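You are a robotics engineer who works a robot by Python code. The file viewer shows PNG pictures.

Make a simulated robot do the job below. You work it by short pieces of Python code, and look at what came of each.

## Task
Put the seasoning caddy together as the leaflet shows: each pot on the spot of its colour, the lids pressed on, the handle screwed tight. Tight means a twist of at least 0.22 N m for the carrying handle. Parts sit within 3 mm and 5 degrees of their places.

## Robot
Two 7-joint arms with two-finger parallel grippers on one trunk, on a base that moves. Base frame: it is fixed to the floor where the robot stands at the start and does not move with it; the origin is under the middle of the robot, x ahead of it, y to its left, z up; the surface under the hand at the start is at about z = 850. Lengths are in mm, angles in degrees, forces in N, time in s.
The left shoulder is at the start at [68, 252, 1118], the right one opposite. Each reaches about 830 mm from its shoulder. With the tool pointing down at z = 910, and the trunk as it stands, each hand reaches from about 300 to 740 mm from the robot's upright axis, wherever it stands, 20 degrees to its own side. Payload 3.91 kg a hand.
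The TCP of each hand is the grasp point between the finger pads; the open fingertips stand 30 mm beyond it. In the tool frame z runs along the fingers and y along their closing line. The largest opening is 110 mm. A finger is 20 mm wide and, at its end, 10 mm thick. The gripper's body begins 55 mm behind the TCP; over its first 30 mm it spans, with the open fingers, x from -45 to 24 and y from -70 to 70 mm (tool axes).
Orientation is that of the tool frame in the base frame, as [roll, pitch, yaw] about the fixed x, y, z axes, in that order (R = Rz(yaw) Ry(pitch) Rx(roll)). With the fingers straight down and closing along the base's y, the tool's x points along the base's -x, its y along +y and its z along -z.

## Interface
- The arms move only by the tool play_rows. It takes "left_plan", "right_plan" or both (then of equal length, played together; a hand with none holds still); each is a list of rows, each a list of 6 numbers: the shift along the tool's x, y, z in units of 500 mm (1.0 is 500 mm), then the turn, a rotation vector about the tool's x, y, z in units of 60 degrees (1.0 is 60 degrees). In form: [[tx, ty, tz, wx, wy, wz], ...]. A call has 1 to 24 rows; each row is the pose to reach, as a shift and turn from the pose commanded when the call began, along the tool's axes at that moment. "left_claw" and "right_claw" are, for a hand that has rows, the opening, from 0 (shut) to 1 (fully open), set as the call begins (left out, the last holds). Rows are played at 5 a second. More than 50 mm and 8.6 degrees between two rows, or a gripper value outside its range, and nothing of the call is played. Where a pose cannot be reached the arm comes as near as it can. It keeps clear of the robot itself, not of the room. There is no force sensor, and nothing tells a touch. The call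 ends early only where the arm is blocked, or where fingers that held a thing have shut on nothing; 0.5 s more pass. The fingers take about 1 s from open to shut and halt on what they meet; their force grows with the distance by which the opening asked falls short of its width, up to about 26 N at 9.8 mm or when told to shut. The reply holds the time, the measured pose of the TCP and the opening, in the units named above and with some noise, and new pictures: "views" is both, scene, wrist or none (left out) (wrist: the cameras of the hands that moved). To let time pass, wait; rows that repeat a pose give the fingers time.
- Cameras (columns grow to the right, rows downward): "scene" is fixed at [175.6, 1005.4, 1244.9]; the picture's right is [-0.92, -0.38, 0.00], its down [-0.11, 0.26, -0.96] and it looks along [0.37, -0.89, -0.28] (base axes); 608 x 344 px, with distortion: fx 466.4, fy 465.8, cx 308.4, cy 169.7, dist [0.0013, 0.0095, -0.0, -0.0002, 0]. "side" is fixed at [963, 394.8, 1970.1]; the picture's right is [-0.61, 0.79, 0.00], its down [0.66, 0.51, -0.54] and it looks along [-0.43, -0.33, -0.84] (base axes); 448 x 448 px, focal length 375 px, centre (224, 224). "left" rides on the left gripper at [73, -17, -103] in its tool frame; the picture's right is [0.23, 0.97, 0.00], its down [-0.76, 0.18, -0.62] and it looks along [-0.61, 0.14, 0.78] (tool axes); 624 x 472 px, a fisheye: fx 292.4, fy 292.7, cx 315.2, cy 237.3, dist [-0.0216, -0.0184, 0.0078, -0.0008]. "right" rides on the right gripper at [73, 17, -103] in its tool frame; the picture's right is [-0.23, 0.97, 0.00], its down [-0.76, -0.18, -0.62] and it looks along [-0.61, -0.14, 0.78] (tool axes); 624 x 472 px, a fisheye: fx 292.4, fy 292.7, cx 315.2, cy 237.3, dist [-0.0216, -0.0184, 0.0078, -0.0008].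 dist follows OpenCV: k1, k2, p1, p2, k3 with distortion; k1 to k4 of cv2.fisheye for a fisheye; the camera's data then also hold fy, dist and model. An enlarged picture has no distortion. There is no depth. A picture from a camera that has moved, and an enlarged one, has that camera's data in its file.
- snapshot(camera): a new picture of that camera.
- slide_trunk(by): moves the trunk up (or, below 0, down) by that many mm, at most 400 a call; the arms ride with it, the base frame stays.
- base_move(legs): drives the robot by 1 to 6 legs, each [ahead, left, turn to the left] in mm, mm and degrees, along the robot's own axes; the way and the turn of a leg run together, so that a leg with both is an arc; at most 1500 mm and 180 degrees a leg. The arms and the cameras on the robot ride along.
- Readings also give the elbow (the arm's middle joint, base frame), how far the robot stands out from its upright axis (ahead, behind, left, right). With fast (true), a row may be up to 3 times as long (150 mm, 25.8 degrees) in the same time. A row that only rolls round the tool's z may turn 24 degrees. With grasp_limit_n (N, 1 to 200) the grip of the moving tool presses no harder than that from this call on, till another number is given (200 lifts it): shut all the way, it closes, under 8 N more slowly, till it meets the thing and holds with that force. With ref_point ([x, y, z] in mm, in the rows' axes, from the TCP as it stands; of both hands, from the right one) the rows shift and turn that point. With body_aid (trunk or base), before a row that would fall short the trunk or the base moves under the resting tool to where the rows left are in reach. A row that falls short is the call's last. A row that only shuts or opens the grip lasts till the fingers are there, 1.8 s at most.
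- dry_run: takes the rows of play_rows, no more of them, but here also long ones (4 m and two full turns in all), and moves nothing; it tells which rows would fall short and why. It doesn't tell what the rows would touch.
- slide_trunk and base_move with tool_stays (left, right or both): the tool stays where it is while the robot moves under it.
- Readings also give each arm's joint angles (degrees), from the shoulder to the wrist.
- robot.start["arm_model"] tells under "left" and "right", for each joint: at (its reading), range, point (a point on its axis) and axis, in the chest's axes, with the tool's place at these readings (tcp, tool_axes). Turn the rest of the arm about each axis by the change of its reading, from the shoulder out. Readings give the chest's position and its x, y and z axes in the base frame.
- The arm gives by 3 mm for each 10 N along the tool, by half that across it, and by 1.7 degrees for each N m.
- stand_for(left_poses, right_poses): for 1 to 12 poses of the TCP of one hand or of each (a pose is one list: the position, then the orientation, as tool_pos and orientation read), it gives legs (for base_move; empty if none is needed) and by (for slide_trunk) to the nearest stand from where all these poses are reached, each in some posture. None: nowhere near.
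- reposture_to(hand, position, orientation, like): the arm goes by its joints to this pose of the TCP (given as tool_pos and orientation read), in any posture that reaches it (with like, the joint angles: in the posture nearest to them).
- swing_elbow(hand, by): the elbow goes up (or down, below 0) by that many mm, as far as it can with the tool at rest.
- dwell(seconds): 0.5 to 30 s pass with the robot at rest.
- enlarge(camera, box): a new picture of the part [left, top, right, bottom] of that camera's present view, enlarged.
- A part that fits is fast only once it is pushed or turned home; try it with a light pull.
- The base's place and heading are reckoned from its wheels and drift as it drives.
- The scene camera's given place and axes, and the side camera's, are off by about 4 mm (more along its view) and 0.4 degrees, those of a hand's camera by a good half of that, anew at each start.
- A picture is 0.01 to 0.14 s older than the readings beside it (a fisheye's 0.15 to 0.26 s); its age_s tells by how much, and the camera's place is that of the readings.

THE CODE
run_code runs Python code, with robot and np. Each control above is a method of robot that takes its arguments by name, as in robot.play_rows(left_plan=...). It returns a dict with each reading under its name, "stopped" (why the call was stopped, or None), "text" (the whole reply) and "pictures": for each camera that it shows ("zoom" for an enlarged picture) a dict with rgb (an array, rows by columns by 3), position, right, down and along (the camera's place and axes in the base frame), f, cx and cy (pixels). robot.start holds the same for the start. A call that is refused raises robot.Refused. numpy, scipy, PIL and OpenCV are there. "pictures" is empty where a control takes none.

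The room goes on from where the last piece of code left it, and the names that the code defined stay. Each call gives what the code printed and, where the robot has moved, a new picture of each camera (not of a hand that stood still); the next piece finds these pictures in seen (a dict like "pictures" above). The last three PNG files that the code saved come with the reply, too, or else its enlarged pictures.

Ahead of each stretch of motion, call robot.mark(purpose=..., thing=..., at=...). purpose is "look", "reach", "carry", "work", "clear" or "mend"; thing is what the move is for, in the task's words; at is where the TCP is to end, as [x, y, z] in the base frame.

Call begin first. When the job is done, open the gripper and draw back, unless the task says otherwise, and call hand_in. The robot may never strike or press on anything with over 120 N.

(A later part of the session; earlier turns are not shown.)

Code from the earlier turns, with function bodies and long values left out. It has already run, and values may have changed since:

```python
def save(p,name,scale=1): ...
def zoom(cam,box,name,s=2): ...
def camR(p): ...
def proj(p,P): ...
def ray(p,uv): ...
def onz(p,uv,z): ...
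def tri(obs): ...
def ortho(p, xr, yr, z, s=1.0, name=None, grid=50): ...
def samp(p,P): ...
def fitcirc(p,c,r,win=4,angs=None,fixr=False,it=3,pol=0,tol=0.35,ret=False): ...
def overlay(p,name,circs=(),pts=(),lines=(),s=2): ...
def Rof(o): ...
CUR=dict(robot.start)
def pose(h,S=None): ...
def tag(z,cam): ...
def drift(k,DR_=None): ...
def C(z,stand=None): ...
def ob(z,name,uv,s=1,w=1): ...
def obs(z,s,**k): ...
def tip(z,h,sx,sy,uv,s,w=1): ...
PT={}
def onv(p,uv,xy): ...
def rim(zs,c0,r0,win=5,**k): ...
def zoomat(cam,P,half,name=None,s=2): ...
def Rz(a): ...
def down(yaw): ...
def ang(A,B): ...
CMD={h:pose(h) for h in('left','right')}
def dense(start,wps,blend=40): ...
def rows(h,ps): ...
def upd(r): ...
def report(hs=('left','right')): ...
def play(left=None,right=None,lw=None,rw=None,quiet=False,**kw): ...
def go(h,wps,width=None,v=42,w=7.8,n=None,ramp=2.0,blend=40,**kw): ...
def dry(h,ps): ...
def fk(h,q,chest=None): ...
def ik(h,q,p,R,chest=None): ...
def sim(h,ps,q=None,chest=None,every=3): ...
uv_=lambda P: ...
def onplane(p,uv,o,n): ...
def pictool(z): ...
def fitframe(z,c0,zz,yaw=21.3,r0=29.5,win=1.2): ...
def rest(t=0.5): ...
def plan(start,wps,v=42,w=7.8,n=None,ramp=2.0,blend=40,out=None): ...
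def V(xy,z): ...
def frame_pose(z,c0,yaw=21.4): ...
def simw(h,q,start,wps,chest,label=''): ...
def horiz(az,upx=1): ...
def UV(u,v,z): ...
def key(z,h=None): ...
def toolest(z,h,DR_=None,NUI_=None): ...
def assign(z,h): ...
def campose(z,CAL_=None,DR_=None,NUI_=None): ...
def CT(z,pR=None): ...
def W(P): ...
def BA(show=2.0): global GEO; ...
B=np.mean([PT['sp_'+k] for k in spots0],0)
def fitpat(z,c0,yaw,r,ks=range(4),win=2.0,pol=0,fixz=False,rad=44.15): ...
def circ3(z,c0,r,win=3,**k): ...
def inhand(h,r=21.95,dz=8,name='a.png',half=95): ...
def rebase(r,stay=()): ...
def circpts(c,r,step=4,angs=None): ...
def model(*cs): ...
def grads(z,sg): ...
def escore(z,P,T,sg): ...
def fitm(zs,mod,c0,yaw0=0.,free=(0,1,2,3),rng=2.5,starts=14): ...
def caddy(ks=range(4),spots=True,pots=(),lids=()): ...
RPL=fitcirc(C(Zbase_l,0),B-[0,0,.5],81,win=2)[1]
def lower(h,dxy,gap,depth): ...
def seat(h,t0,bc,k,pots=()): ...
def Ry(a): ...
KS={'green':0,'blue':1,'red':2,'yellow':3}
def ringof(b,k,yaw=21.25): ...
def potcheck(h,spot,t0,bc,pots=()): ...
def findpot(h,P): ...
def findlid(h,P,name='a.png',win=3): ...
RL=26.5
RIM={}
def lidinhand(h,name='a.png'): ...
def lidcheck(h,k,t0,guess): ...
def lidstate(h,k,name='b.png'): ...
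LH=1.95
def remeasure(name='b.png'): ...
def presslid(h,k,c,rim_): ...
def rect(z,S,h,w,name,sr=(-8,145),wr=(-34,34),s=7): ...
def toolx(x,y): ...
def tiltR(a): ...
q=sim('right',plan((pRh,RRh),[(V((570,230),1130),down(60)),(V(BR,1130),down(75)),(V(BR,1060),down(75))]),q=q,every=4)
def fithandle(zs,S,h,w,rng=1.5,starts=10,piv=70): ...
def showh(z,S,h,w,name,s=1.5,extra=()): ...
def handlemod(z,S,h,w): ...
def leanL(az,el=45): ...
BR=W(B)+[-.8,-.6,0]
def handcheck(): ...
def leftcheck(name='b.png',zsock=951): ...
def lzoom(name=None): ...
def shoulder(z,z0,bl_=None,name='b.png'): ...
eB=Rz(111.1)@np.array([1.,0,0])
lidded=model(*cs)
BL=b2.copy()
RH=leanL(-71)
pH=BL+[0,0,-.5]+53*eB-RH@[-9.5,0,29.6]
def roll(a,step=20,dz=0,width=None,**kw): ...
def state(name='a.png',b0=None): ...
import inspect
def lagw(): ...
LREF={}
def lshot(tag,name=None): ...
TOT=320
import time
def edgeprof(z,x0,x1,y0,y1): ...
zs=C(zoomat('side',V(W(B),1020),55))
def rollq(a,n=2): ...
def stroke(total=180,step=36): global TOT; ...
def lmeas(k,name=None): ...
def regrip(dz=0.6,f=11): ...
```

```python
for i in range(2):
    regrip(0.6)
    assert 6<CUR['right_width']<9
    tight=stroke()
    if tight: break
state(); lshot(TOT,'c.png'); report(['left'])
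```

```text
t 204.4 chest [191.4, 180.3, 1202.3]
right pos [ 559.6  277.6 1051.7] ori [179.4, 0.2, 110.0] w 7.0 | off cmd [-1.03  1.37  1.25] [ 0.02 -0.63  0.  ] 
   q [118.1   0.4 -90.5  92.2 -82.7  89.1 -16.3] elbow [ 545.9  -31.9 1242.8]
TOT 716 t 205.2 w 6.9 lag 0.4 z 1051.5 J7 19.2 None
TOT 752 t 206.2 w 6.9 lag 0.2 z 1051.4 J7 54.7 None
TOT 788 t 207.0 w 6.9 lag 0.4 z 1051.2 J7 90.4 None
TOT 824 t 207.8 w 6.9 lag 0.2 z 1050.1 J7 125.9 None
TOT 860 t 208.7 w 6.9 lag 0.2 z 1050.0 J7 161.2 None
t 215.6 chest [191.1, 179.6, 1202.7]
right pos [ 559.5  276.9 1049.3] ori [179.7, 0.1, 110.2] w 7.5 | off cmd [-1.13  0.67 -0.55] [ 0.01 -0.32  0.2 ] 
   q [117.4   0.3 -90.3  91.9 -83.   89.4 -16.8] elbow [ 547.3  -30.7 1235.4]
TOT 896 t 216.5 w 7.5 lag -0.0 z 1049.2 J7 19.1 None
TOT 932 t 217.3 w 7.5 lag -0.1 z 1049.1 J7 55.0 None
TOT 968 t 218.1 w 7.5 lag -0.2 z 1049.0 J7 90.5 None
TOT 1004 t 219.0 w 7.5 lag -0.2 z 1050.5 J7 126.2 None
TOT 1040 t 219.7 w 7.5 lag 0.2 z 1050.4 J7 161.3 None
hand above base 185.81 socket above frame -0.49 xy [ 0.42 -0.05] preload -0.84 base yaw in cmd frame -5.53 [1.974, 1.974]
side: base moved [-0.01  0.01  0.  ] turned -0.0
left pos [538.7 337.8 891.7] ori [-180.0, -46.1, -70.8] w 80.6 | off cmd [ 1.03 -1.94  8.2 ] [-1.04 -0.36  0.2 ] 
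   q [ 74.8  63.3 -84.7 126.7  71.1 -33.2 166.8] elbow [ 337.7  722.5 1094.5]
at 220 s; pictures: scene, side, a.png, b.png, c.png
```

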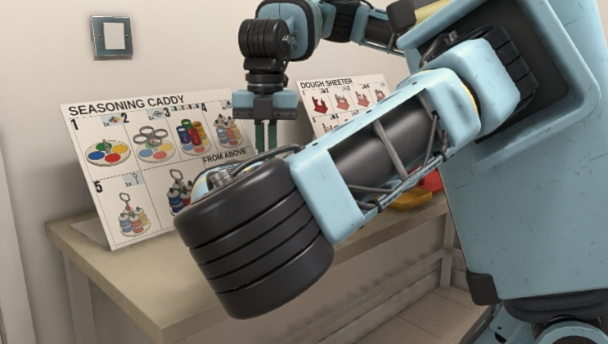

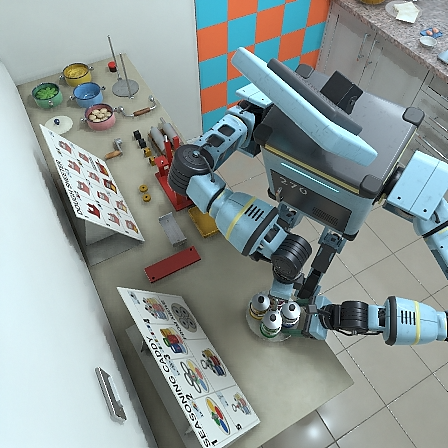

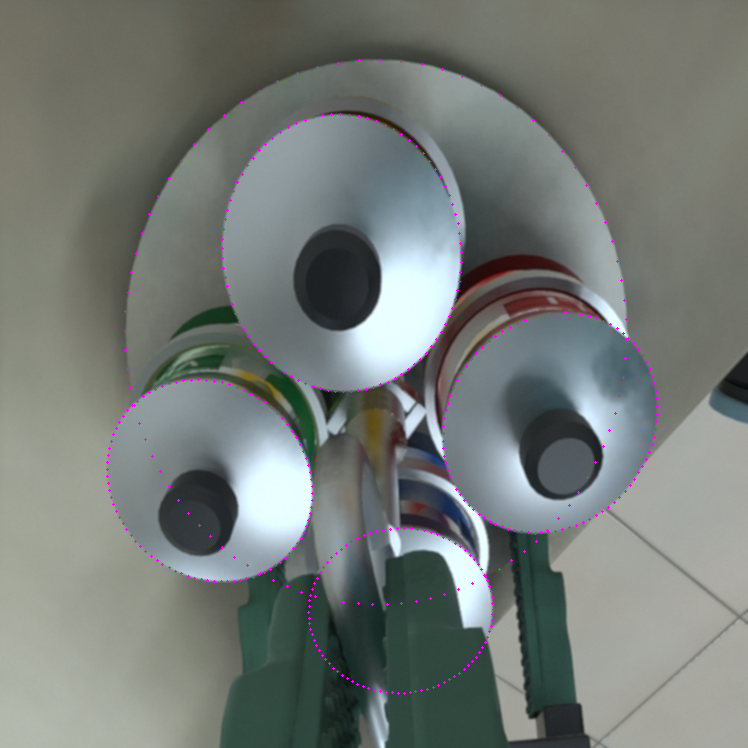

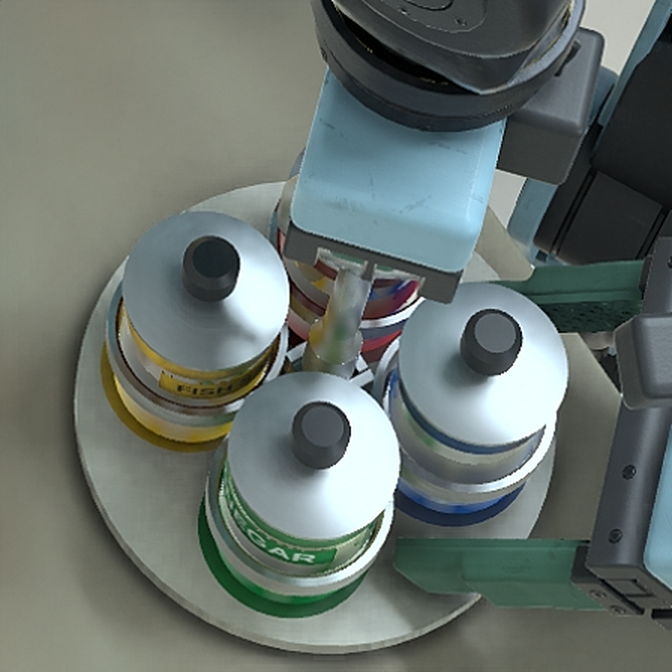

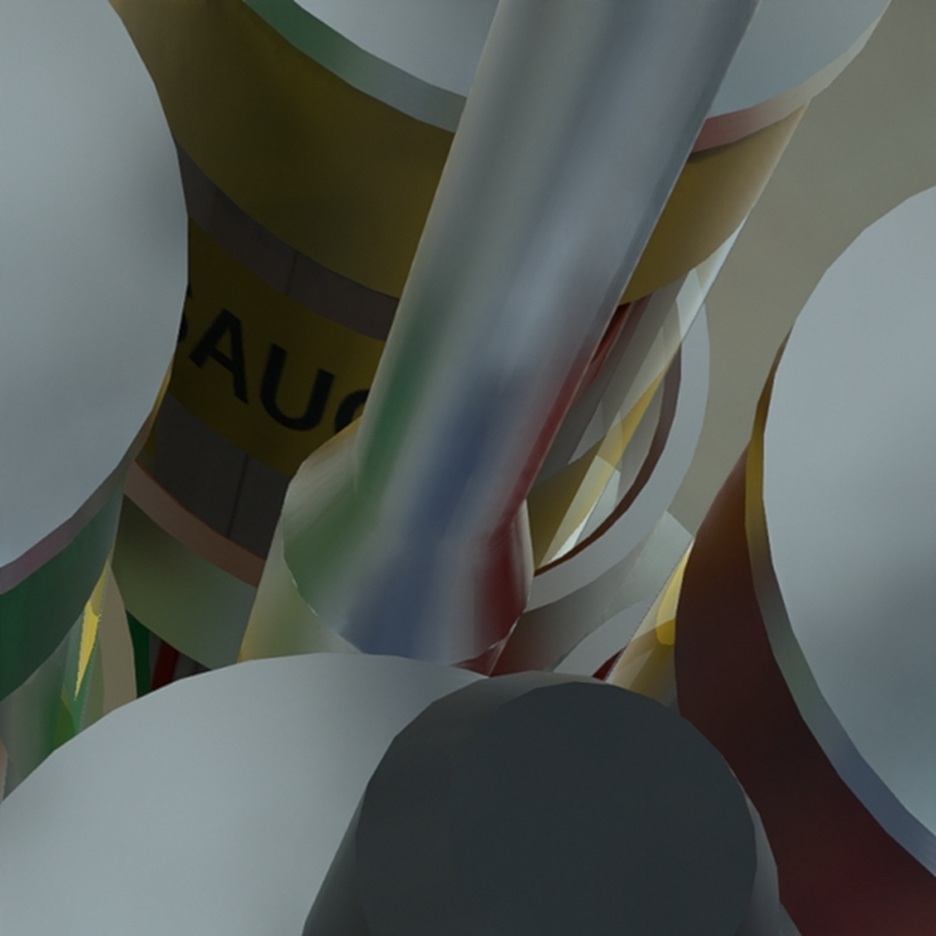

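```python
for i in range(2):
    regrip(0.6)
    assert 6<CUR['right_width']<9
    tight=stroke(step=30)
    if tight: break
state(); lshot(TOT,'c.png'); report(['left'])
```

```text
t 226.2 chest [191.3, 180.2, 1203.1]
right pos [ 560.2  277.  1048.8] ori [179.5, 0.0, 110.4] w 7.2 | off cmd [-0.43  0.77 -0.45] [ 0.17 -0.47  0.4 ] 
   q [117.6   0.4 -90.5  91.9 -82.9  89.1 -16.9] elbow [ 548.2  -31.3 1238.8]
TOT 1070 t 227.0 w 7.2 lag 0.2 z 1048.6 J7 13.2 None
TOT 1100 t 227.8 w 7.2 lag -0.0 z 1048.5 J7 43.0 None
TOT 1130 t 228.6 w 7.2 lag -0.0 z 1048.4 J7 72.7 None
TOT 1160 t 229.4 w 7.2 lag 0.0 z 1048.3 J7 102.4 None
TOT 1190 t 230.2 w 7.2 lag 0.0 z 1048.2 J7 132.1 None
TOT 1220 t 231.0 w 7.2 lag 0.2 z 1048.1 J7 161.3 None
t 237.6 chest [191.5, 180.5, 1203.6]
right pos [ 561.   276.8 1048.7] ori [179.5, -0.2, 110.3] w 7.3 | off cmd [0.37 0.57 0.05] [ 0.36 -0.4   0.3 ] 
   q [117.1   0.6 -90.2  92.1 -83.3  89.4 -16.7] elbow [ 548.5  -32.2 1238.3]
TOT 1250 t 238.4 w 7.1 lag -0.0 z 1048.6 J7 13.5 None
TOT 1280 t 239.2 w 7.1 lag -0.3 z 1048.6 J7 43.5 None
TOT 1310 t 239.9 w 7.1 lag -0.0 z 1048.5 J7 72.9 None
TOT 1340 t 240.6 w 7.1 lag -0.0 z 1048.4 J7 102.6 None
TOT 1370 t 241.4 w 7.1 lag 0.1 z 1048.1 J7 132.1 None
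TOT 1400 t 242.2 w 7.1 lag 0.0 z 1048.0 J7 161.6 None
hand above base 185.34 socket above frame -0.96 xy [0.25 0.  ] preload -0.11 base yaw in cmd frame -5.53 [1.953, 1.953]
side: base moved [-0.   -0.02  0.  ] turned 0.02
left pos [538.5 337.7 891.7] ori [180.0, -46.1, -70.9] w 80.6 | off cmd [ 0.83 -2.04  8.2 ] [-1.04 -0.36  0.1 ] 
   q [ 75.   63.5 -84.5 126.9  71.  -33.3 167. ] elbow [ 338.4  722.9 1096.5]
at 242 s; pictures: scene, side, a.png, b.png, c.png
```

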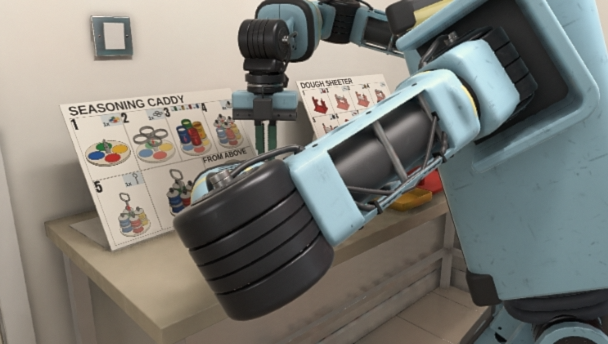

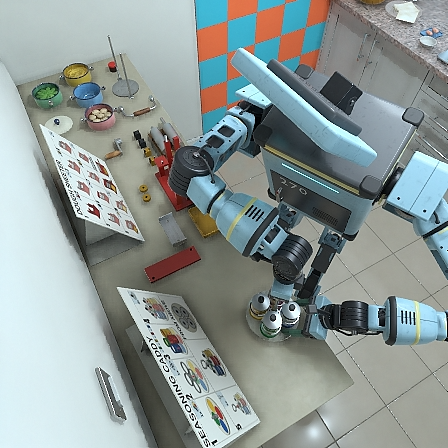

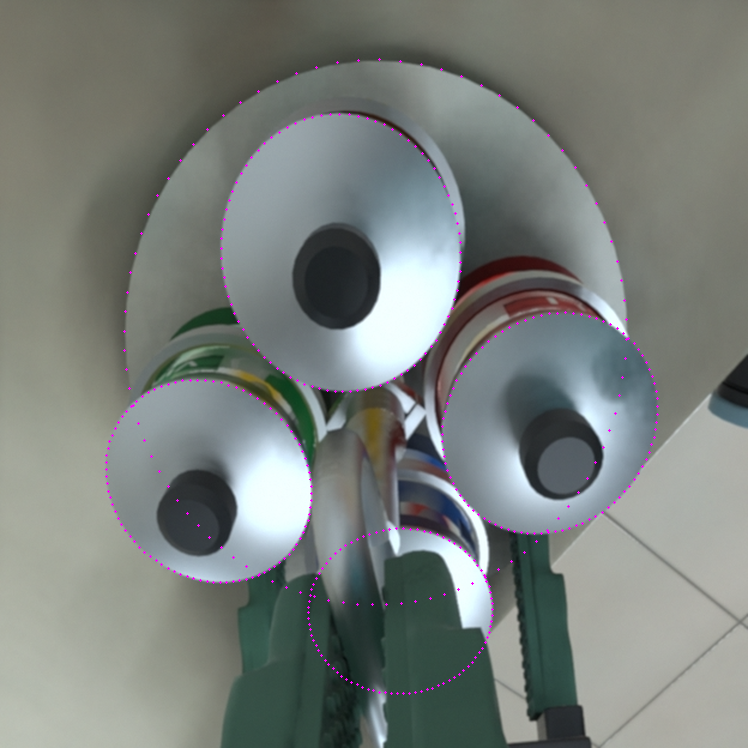

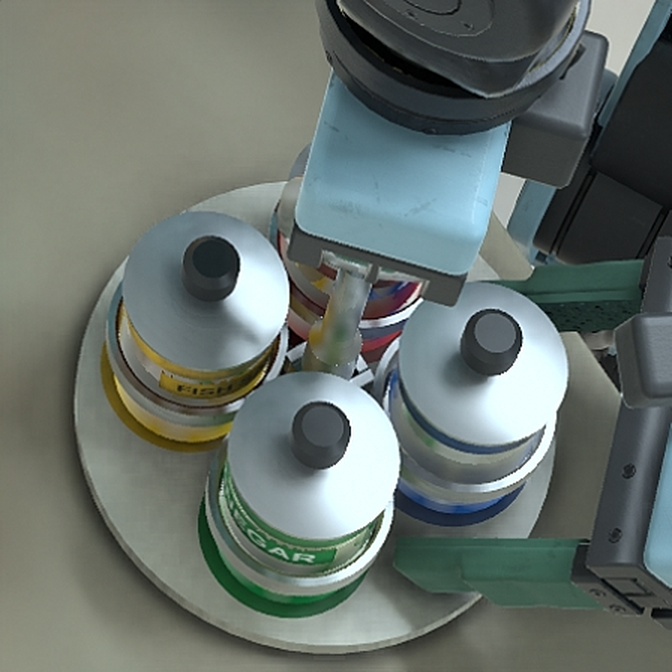

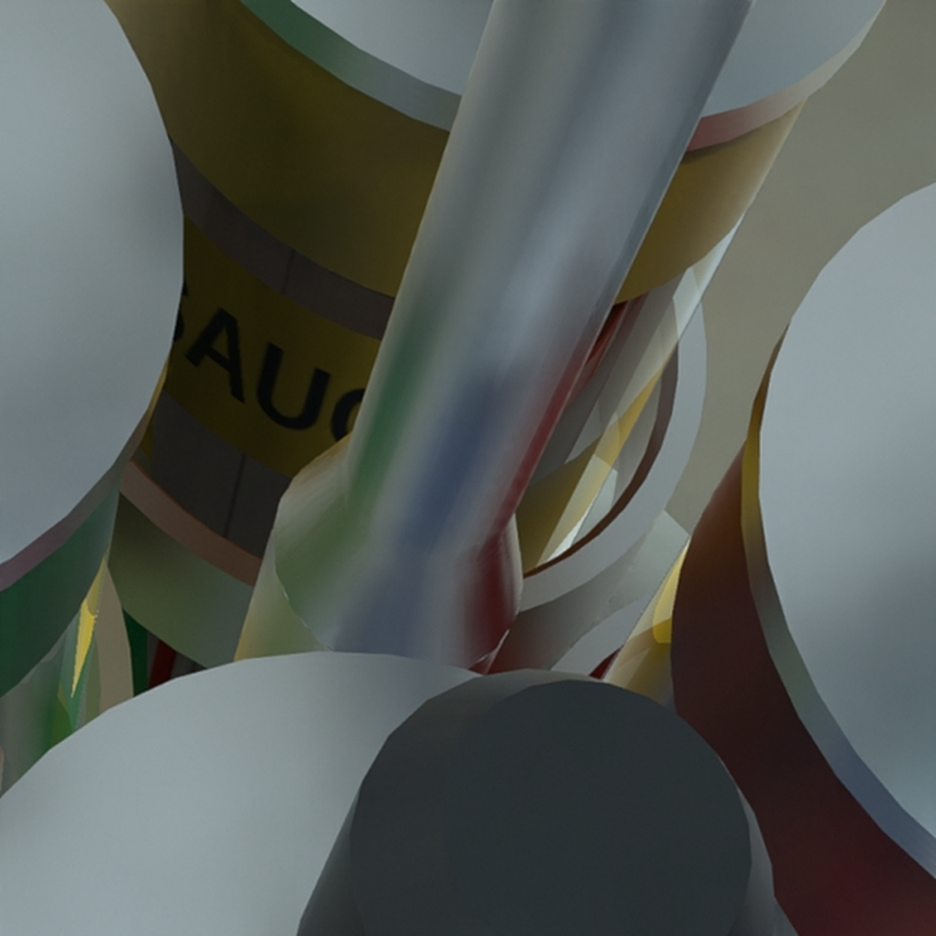

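```python
regrip(0.6)
assert 6<CUR['right_width']<9
tight=stroke(step=22.5)
state(); lshot(TOT,'c.png'); report(['left'])
```

```text
t 248.8 chest [190.7, 179.3, 1203.4]
right pos [ 560.6  277.1 1047.6] ori [179.5, 0.1, 110.3] w 7.4 | off cmd [-0.03  0.87 -0.45] [ 0.08 -0.5   0.3 ] 
   q [116.9   0.5 -90.2  92.  -83.5  89.5 -16.7] elbow [ 549.5  -31.9 1236.3]
TOT 1422.5 t 249.6 w 7.4 lag 0.1 z 1047.5 J7 5.9 None
TOT 1445.0 t 250.3 w 7.4 lag 0.1 z 1047.4 J7 28.2 None
TOT 1467.5 t 251.1 w 9.5 lag 0.8 z 1047.5 J7 50.0 None
torque felt
hand above base 185.3 socket above frame -1.0 xy [0.91 0.09] preload 0.44 base yaw in cmd frame -6.26 [1.837, 1.837]
side: base moved [-0.02  0.01  0.  ] turned 0.09
left pos [538.7 337.6 891.8] ori [-180.0, -46.1, -70.7] w 80.6 | off cmd [ 1.03 -2.14  8.3 ] [-1.04 -0.36  0.3 ] 
   q [ 74.8  63.4 -84.7 126.7  71.1 -33.2 166.8] elbow [ 335.5  720.8 1095.6]
at 251 s; pictures: scene, right, side, a.png, b.png, c.png
```

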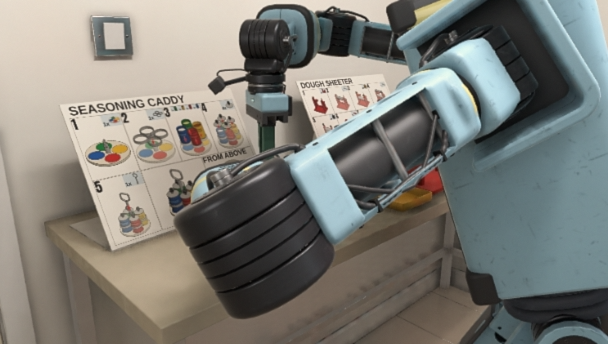

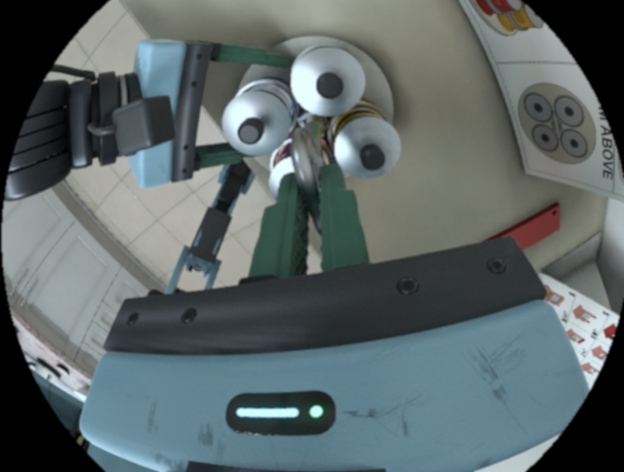

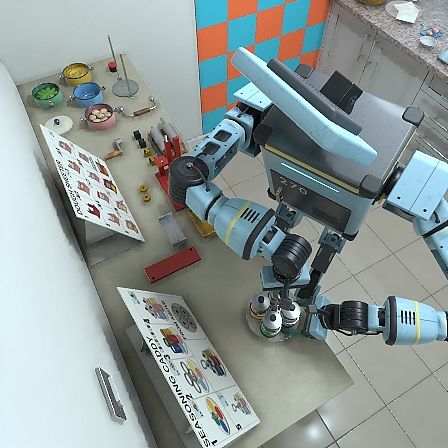

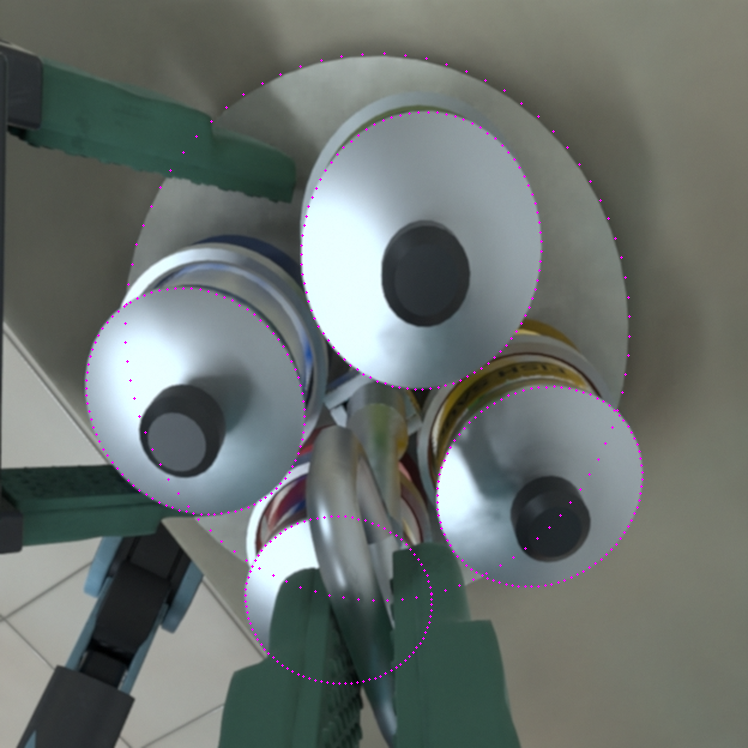

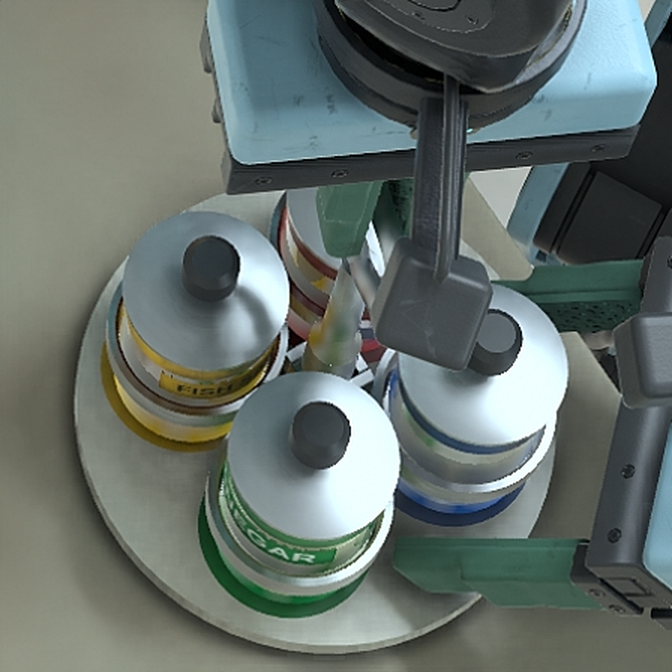

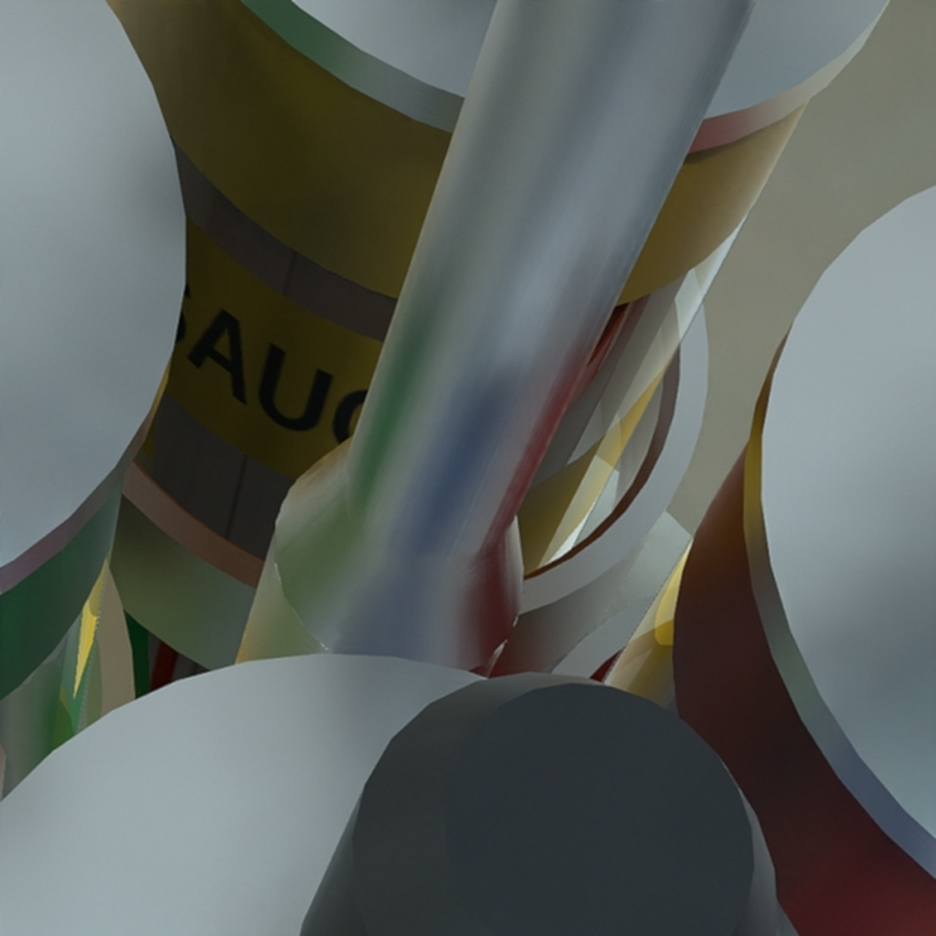

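```python
robot.mark(purpose="work", thing="give the carrying handle its last twist tight", at=[float(x) for x in CMD['right'][0]])
r=robot.play_rows(right_plan=[[0,0,0,0,0,a/60] for a in (1,3,5)],right_claw=0,grasp_limit_n=15); upd(r)
p,R=CMD['right']; CMD['right']=(p,R@Rz(5)); TOT+=5
print(r['stopped'],'w',CUR['right_width'],'lag',lagw(),CUR['right_joint angles'])
rest()
print('w',CUR['right_width'],'lag',lagw(),CUR['right_joint angles'])
state()
zT=zoomat('right',V(BR,1020),110,'c.png',1.2)
```

```text
None w 10.5 lag 0.6992983144195565 [119.9, 0.1, -93.3, 91.7, -80.5, 86.7, 54.8]
w 10.5 lag 0.5992988221206521 [119.9, 0.1, -93.3, 91.7, -80.5, 86.7, 54.9]
hand above base 185.21 socket above frame -1.09 xy [ 0.59 -0.65] preload 0.35 base yaw in cmd frame -0.66 [1.783, 1.783]
side: base moved [-0.03 -0.02  0.  ] turned 0.1
at 253 s; pictures: scene, right, side, a.png, b.png, c.png
```

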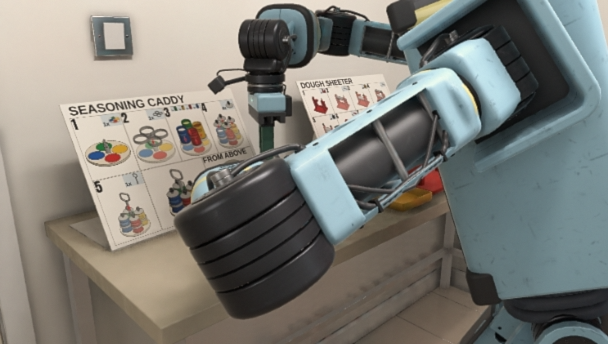

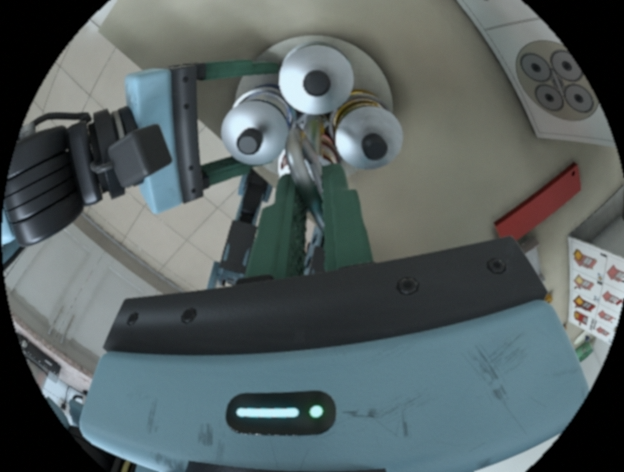

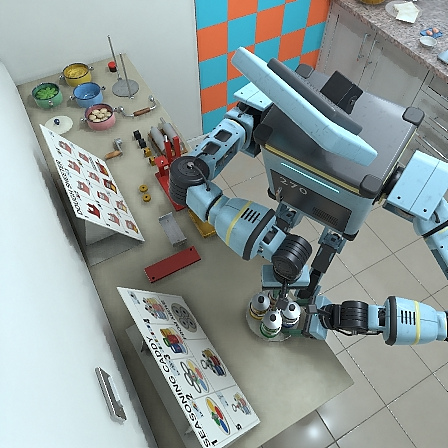

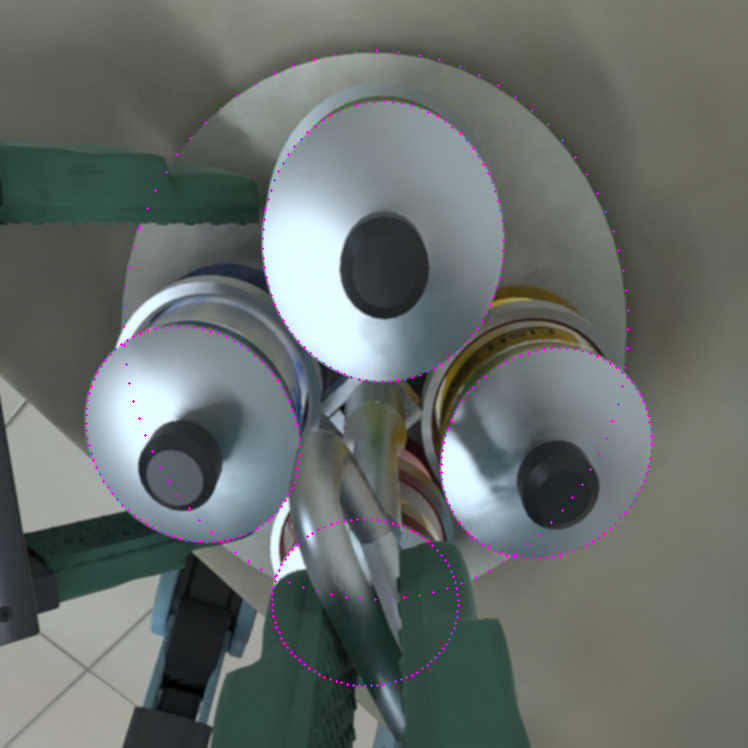

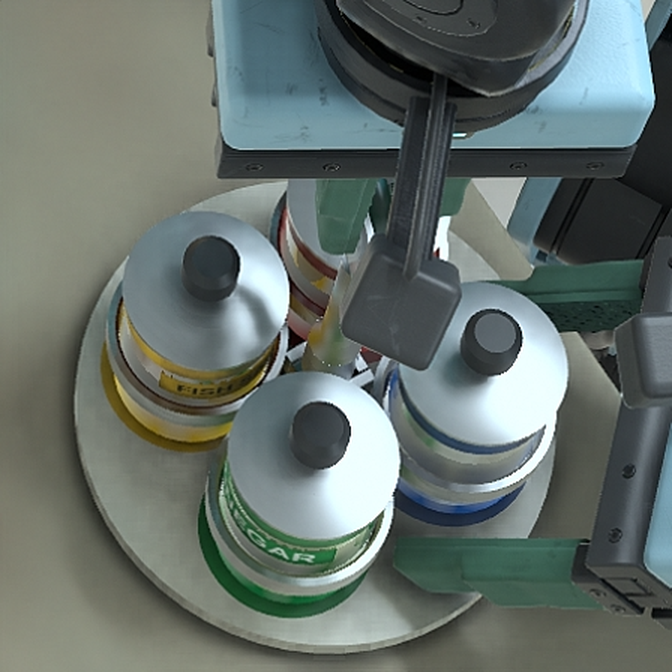

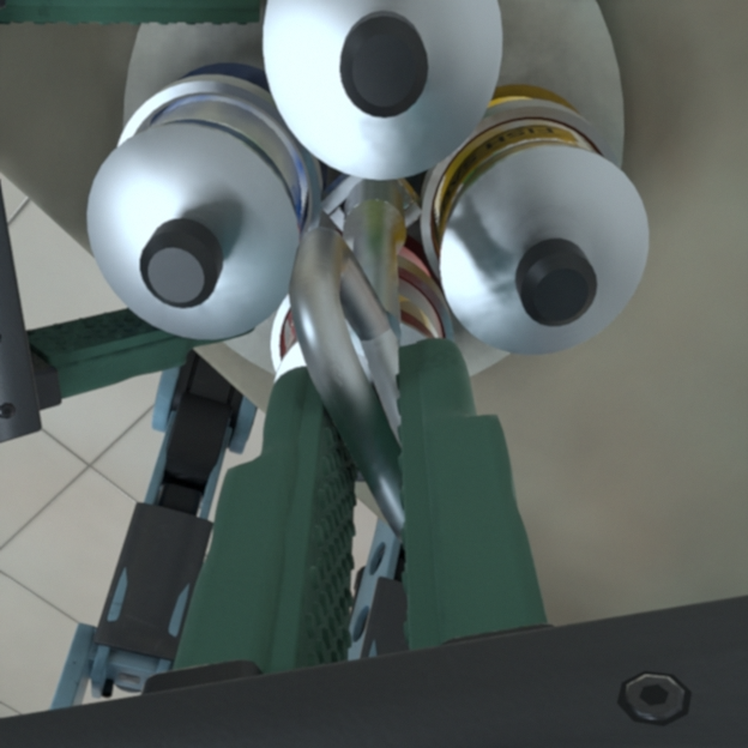

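```python
r=robot.play_rows(right_plan=[[0,0,0,0,0,a/60] for a in (1,3,5)],right_claw=0,grasp_limit_n=21); upd(r)
p,R=CMD['right']; CMD['right']=(p,R@Rz(5)); TOT+=5
print(r['stopped'],'w',CUR['right_width'],'lag',lagw(),CUR['right_joint angles'])
rest()
print('w',CUR['right_width'],'lag',lagw(),CUR['right_joint angles'])
state()
zT2=zoomat('right',V(BR,1020),110,'c.png',1.2)
```

```text
None w 11.9 lag 0.9989464562173214 [120.1, 0.1, -93.5, 91.7, -80.4, 86.5, 59.5]
w 11.7 lag 0.7992978067162859 [120.1, 0.1, -93.5, 91.7, -80.4, 86.5, 59.7]
hand above base 185.21 socket above frame -1.09 xy [ 0.97 -0.45] preload 0.36 base yaw in cmd frame -0.92 [1.772, 1.772]
side: base moved [-0.04  0.07  0.  ] turned -0.03
at 254 s; pictures: scene, right, side, a.png, b.png, c.png
```

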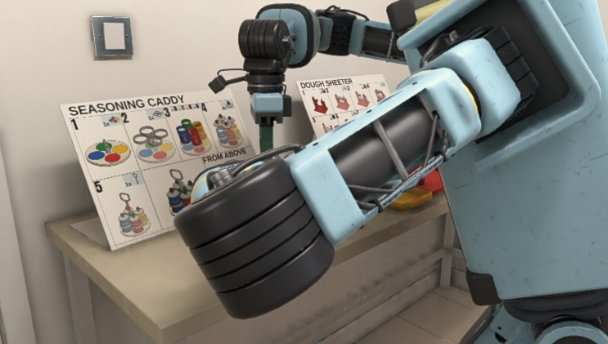

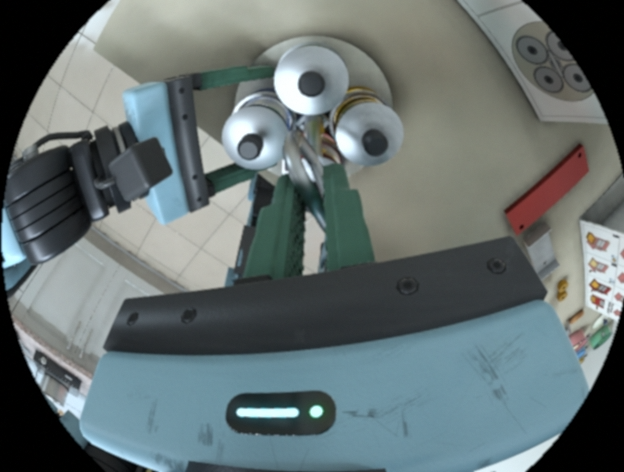

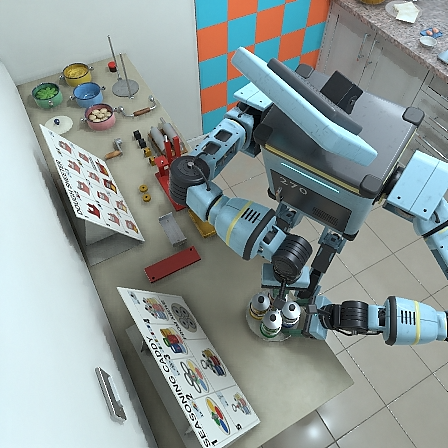

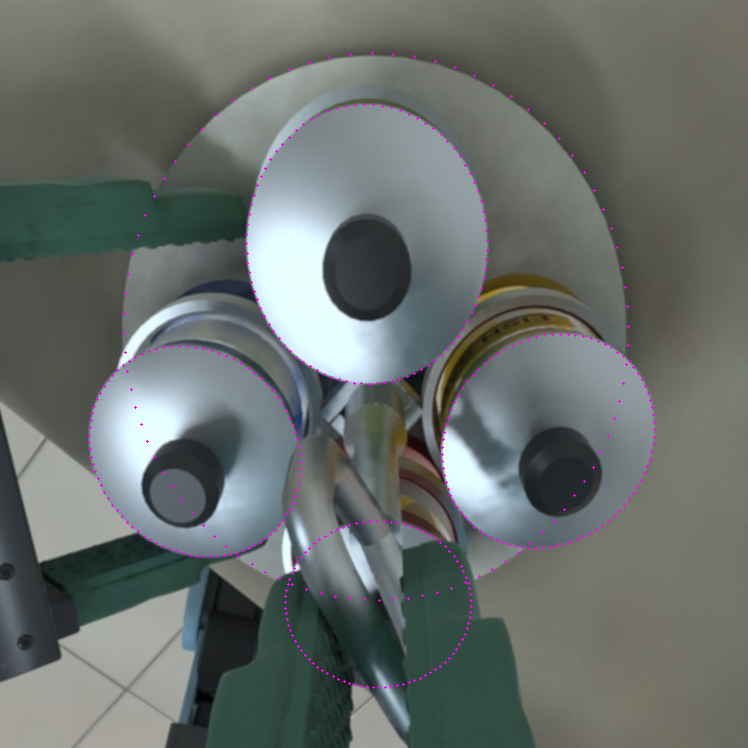

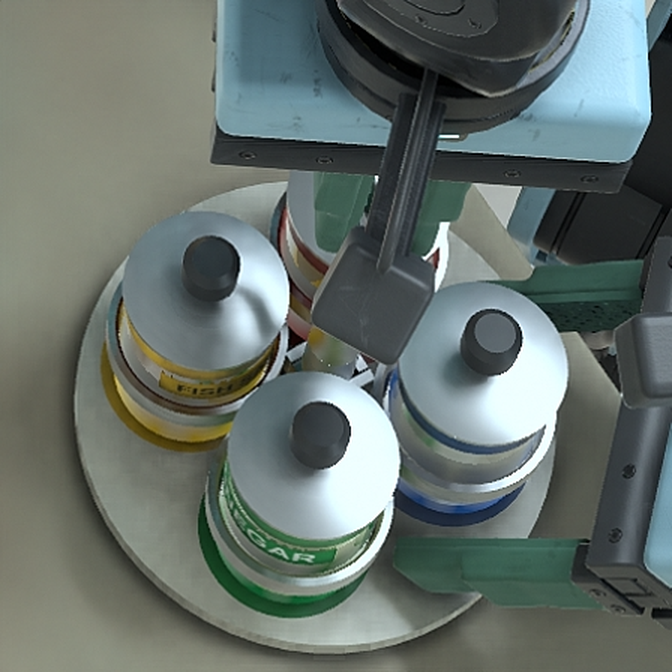

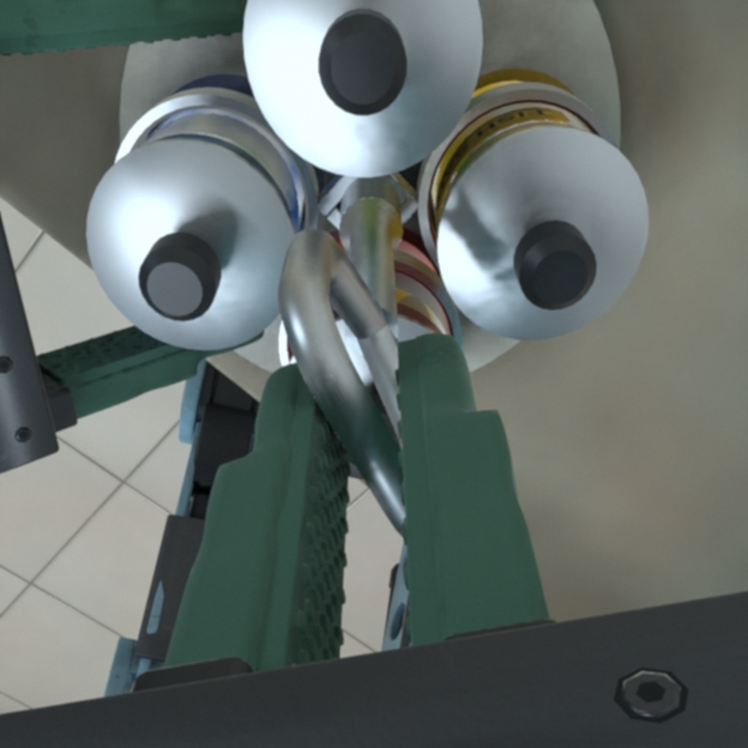

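```python
pr,Rr=CMD['right']
PR=plan(CMD['right'],[(pr+[0,0,50],Rr,20),(np.array([520,130,1115.]),Rr)],v=140)
PL=plan(CMD['left'],[(pH+eB*4+[0,0,9],RH,4),(pH+eB*45+[0,0,42],RH,20),(np.array([560,470,1060.]),leanL(-85))],v=110)
print(len(PR),len(PL))
for p,R in PL: print(np.round(p-pH,1), round((p-pH)@eB,1))
for p,R in PR: print(np.round(p-pr,1))
dry('right',PR); dry('left',PL)
```

```text
4 5
[-2.8  7.1 11.9] 7.6
[-8.  60.2 69.2] 59.0
[ 10.7 101.7 131.1] 91.0
[ 21.  124.5 165.2] 108.6
[ 22.9 128.8 171.5] 111.9
[ 0.   0.  26.4]
[-19.5 -70.2  58.1]
[ -37.1 -133.4   65.5]
[ -40.6 -146.2   66.9]
every row is in reach
every row is in reach
at 254 s; pictures: scene, side
```

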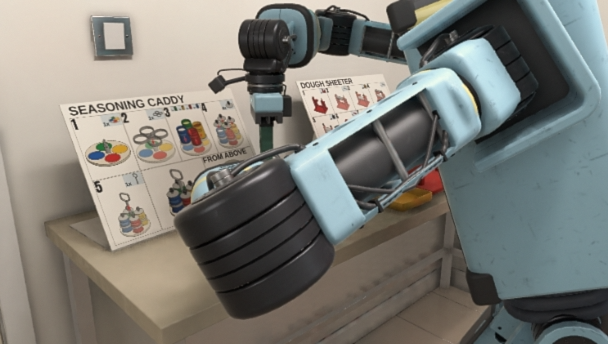

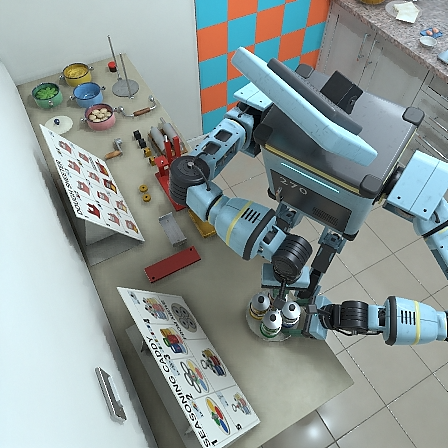

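```python
PR=plan(CMD['right'],[(pr+[0,0,52],Rr,20),(np.array([520,130,1115.]),Rr)],v=28,n=13,ramp=3)
PL=plan(CMD['left'],[(pH+[0,0,7],RH,3),(pH+eB*45+[0,0,47],RH,20),(np.array([570,470,1070.]),leanL(-85))],v=28,n=13,ramp=5)
print(len(PR),len(PL))
for p,R in PL[:6]: print(np.round(p-pH,1), round((p-pH)@eB,1))
robot.mark(purpose="clear", thing="carrying handle and the caddy's base", at=[520,130,1115])
play(right=[CMD['right']],rw=60,grasp_limit_n=200)
assert CUR['right_width']>55
play(left=PL,right=PR)
rest()
```

```text
13 15
[ 0.5 -1.4 -4.1] -1.5
[ 0.3 -0.7  1.4] -0.7
[-1.9  5.  11.8] 5.4
[-7.2 18.7 24.8] 20.0
[-12.9  35.4  41.2] 37.7
[-11.1  50.8  60.7] 51.4
t 254.8 chest [190.6, 179.3, 1203.2]
right pos [ 560.4  277.3 1047.7] ori [179.9, -0.4, 32.7] w 60.3 | off cmd [-0.23  1.07 -0.35] [ 0.13 -0.39  0.2 ] 
   q [120.1   0.3 -93.4  92.  -80.5  86.3  60.4] elbow [ 543.4  -31.7 1252.4]
t 258.1 chest [191.4, 179.9, 1203.2]
left pos [ 569.6  468.7 1071.6] ori [179.9, -45.2, -84.9] w 80.6 | off cmd [-0.4 -1.3  1.6] [-0.21  0.05  0.03] 
   q [ 94.1  77.2 -70.2 115.1 124.7 -67.1 124.3] elbow [ 287.9  753.7 1180.3]
right pos [ 519.2  131.  1115.2] ori [179.9, -0.4, 32.7] w 60.3 | off cmd [-0.8  1.   0.2] [ 0.13 -0.39  0.2 ] 
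   q [126.5  25.6 -86.8 119.1 -72.5  91.6  63.5] elbow [ 521.2 -178.8 1287.6]
at 259 s; pictures: scene, right, left, side
```

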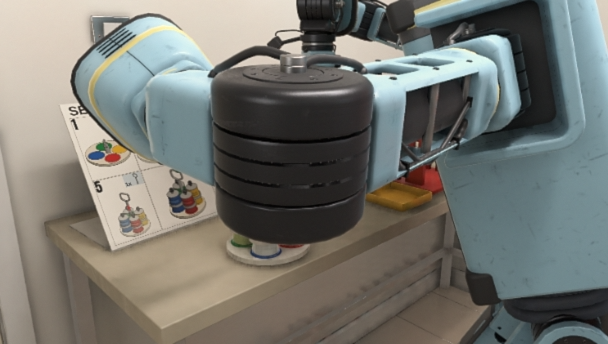

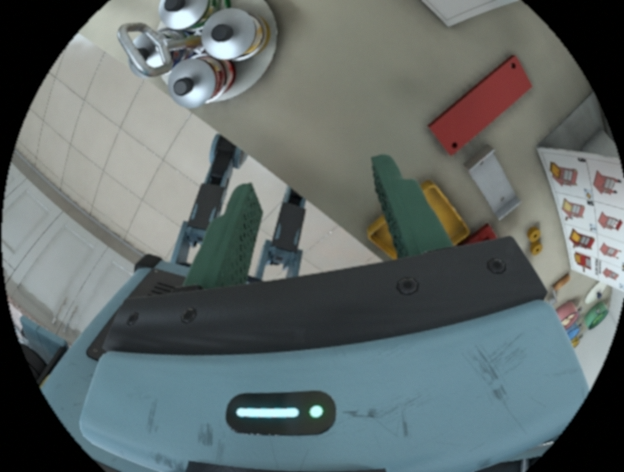

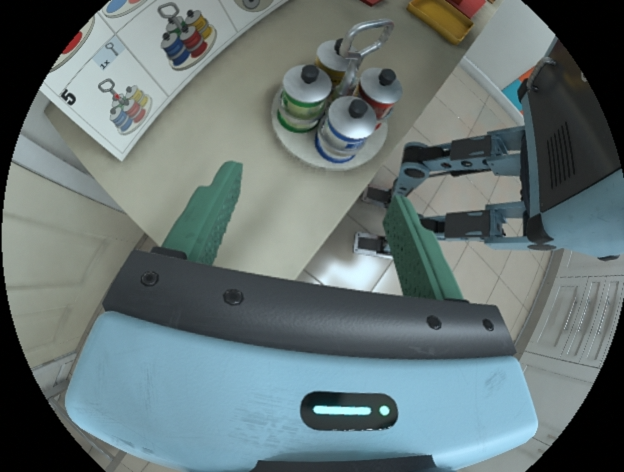

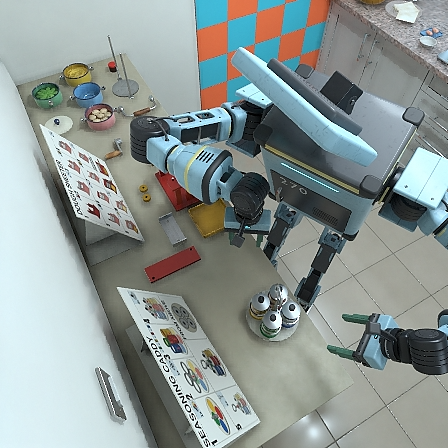

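```python
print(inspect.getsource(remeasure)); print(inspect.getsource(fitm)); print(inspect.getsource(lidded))
zs=zoomat('side',V(W(B),940),40,'a.png',2)
zl=zoomat('left',V(BL,930),85,'b.png',1.5)
zr=zoomat('right',V(BR,930),85,'c.png',1.5)
q=fitm(C(zs),lidded,W(B),0,free=(0,1,3),rng=1.5,starts=4); print('side: base moved',q[0]-W(B),'turned',q[1])
```

```text
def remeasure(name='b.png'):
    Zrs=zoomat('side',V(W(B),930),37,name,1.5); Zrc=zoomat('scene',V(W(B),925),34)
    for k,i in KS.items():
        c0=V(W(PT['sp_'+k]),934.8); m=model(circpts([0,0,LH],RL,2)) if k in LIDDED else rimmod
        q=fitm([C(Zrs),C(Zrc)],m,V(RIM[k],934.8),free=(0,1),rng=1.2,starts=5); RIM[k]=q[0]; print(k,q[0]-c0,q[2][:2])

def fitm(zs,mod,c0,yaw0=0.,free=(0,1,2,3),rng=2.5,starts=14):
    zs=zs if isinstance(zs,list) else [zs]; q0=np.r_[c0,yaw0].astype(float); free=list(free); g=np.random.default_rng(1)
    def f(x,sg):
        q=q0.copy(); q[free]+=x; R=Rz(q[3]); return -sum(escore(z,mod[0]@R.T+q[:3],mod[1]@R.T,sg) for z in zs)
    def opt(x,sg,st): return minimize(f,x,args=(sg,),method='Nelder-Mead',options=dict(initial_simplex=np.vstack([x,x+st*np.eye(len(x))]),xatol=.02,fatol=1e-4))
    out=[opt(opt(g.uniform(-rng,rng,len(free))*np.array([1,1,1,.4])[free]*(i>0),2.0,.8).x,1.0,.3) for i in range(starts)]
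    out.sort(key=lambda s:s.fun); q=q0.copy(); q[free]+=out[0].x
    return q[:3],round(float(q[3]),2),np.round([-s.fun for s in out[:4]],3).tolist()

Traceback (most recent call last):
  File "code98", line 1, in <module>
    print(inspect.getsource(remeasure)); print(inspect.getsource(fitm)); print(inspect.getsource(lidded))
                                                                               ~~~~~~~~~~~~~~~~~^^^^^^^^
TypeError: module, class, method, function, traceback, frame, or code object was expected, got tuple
at 259 s; pictures: none, as the robot has not moved
```

```python
zs=zoomat('side',V(W(B),940),40,'a.png',2)
zl=zoomat('left',V(BL,930),85,'b.png',1.5)
zr=zoomat('right',V(BR,930),85,'c.png',1.5)
q=fitm(C(zs),lidded,W(B),0,free=(0,1,3),rng=1.5,starts=4); print('side: caddy moved',q[0]-W(B),'turned',q[1])
q=fitm(C(zs),model(circpts([0,0,-.5],RPL,2)),W(B),0,free=(0,1),rng=1.5,starts=4); print('plate moved',q[0]-W(B))
for k in KS:
    c0=V(W(PT['sp_'+k]),934.8); m=model(circpts([0,0,LH],RL,2))
    q=fitm([C(zs)],m,V(RIM[k],934.8),free=(0,1),rng=1.2,starts=5); print(k,'off spot',q[0]-c0,'since before',q[0]-RIM[k],q[2][:2])
```

```text
side: caddy moved [-0.06 -0.04  0.  ] turned -0.04
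plate moved [-0.22 -0.08  0.  ]
green off spot [-0.89  0.52  0.  ] since before [-0.02 -0.08  0.  ] [3.104, 3.104]
blue off spot [-0.82  1.17  0.  ] since before [-0.03  0.08  0.  ] [2.899, 2.899]
red off spot [ 0.14 -0.05  0.  ] since before [-0.08 -0.04  0.  ] [2.388, 2.388]
yellow off spot [0.31 0.97 0.  ] since before [-0.1   0.07  0.  ] [2.613, 2.613]
at 259 s; pictures: a.png, b.png, c.png
```

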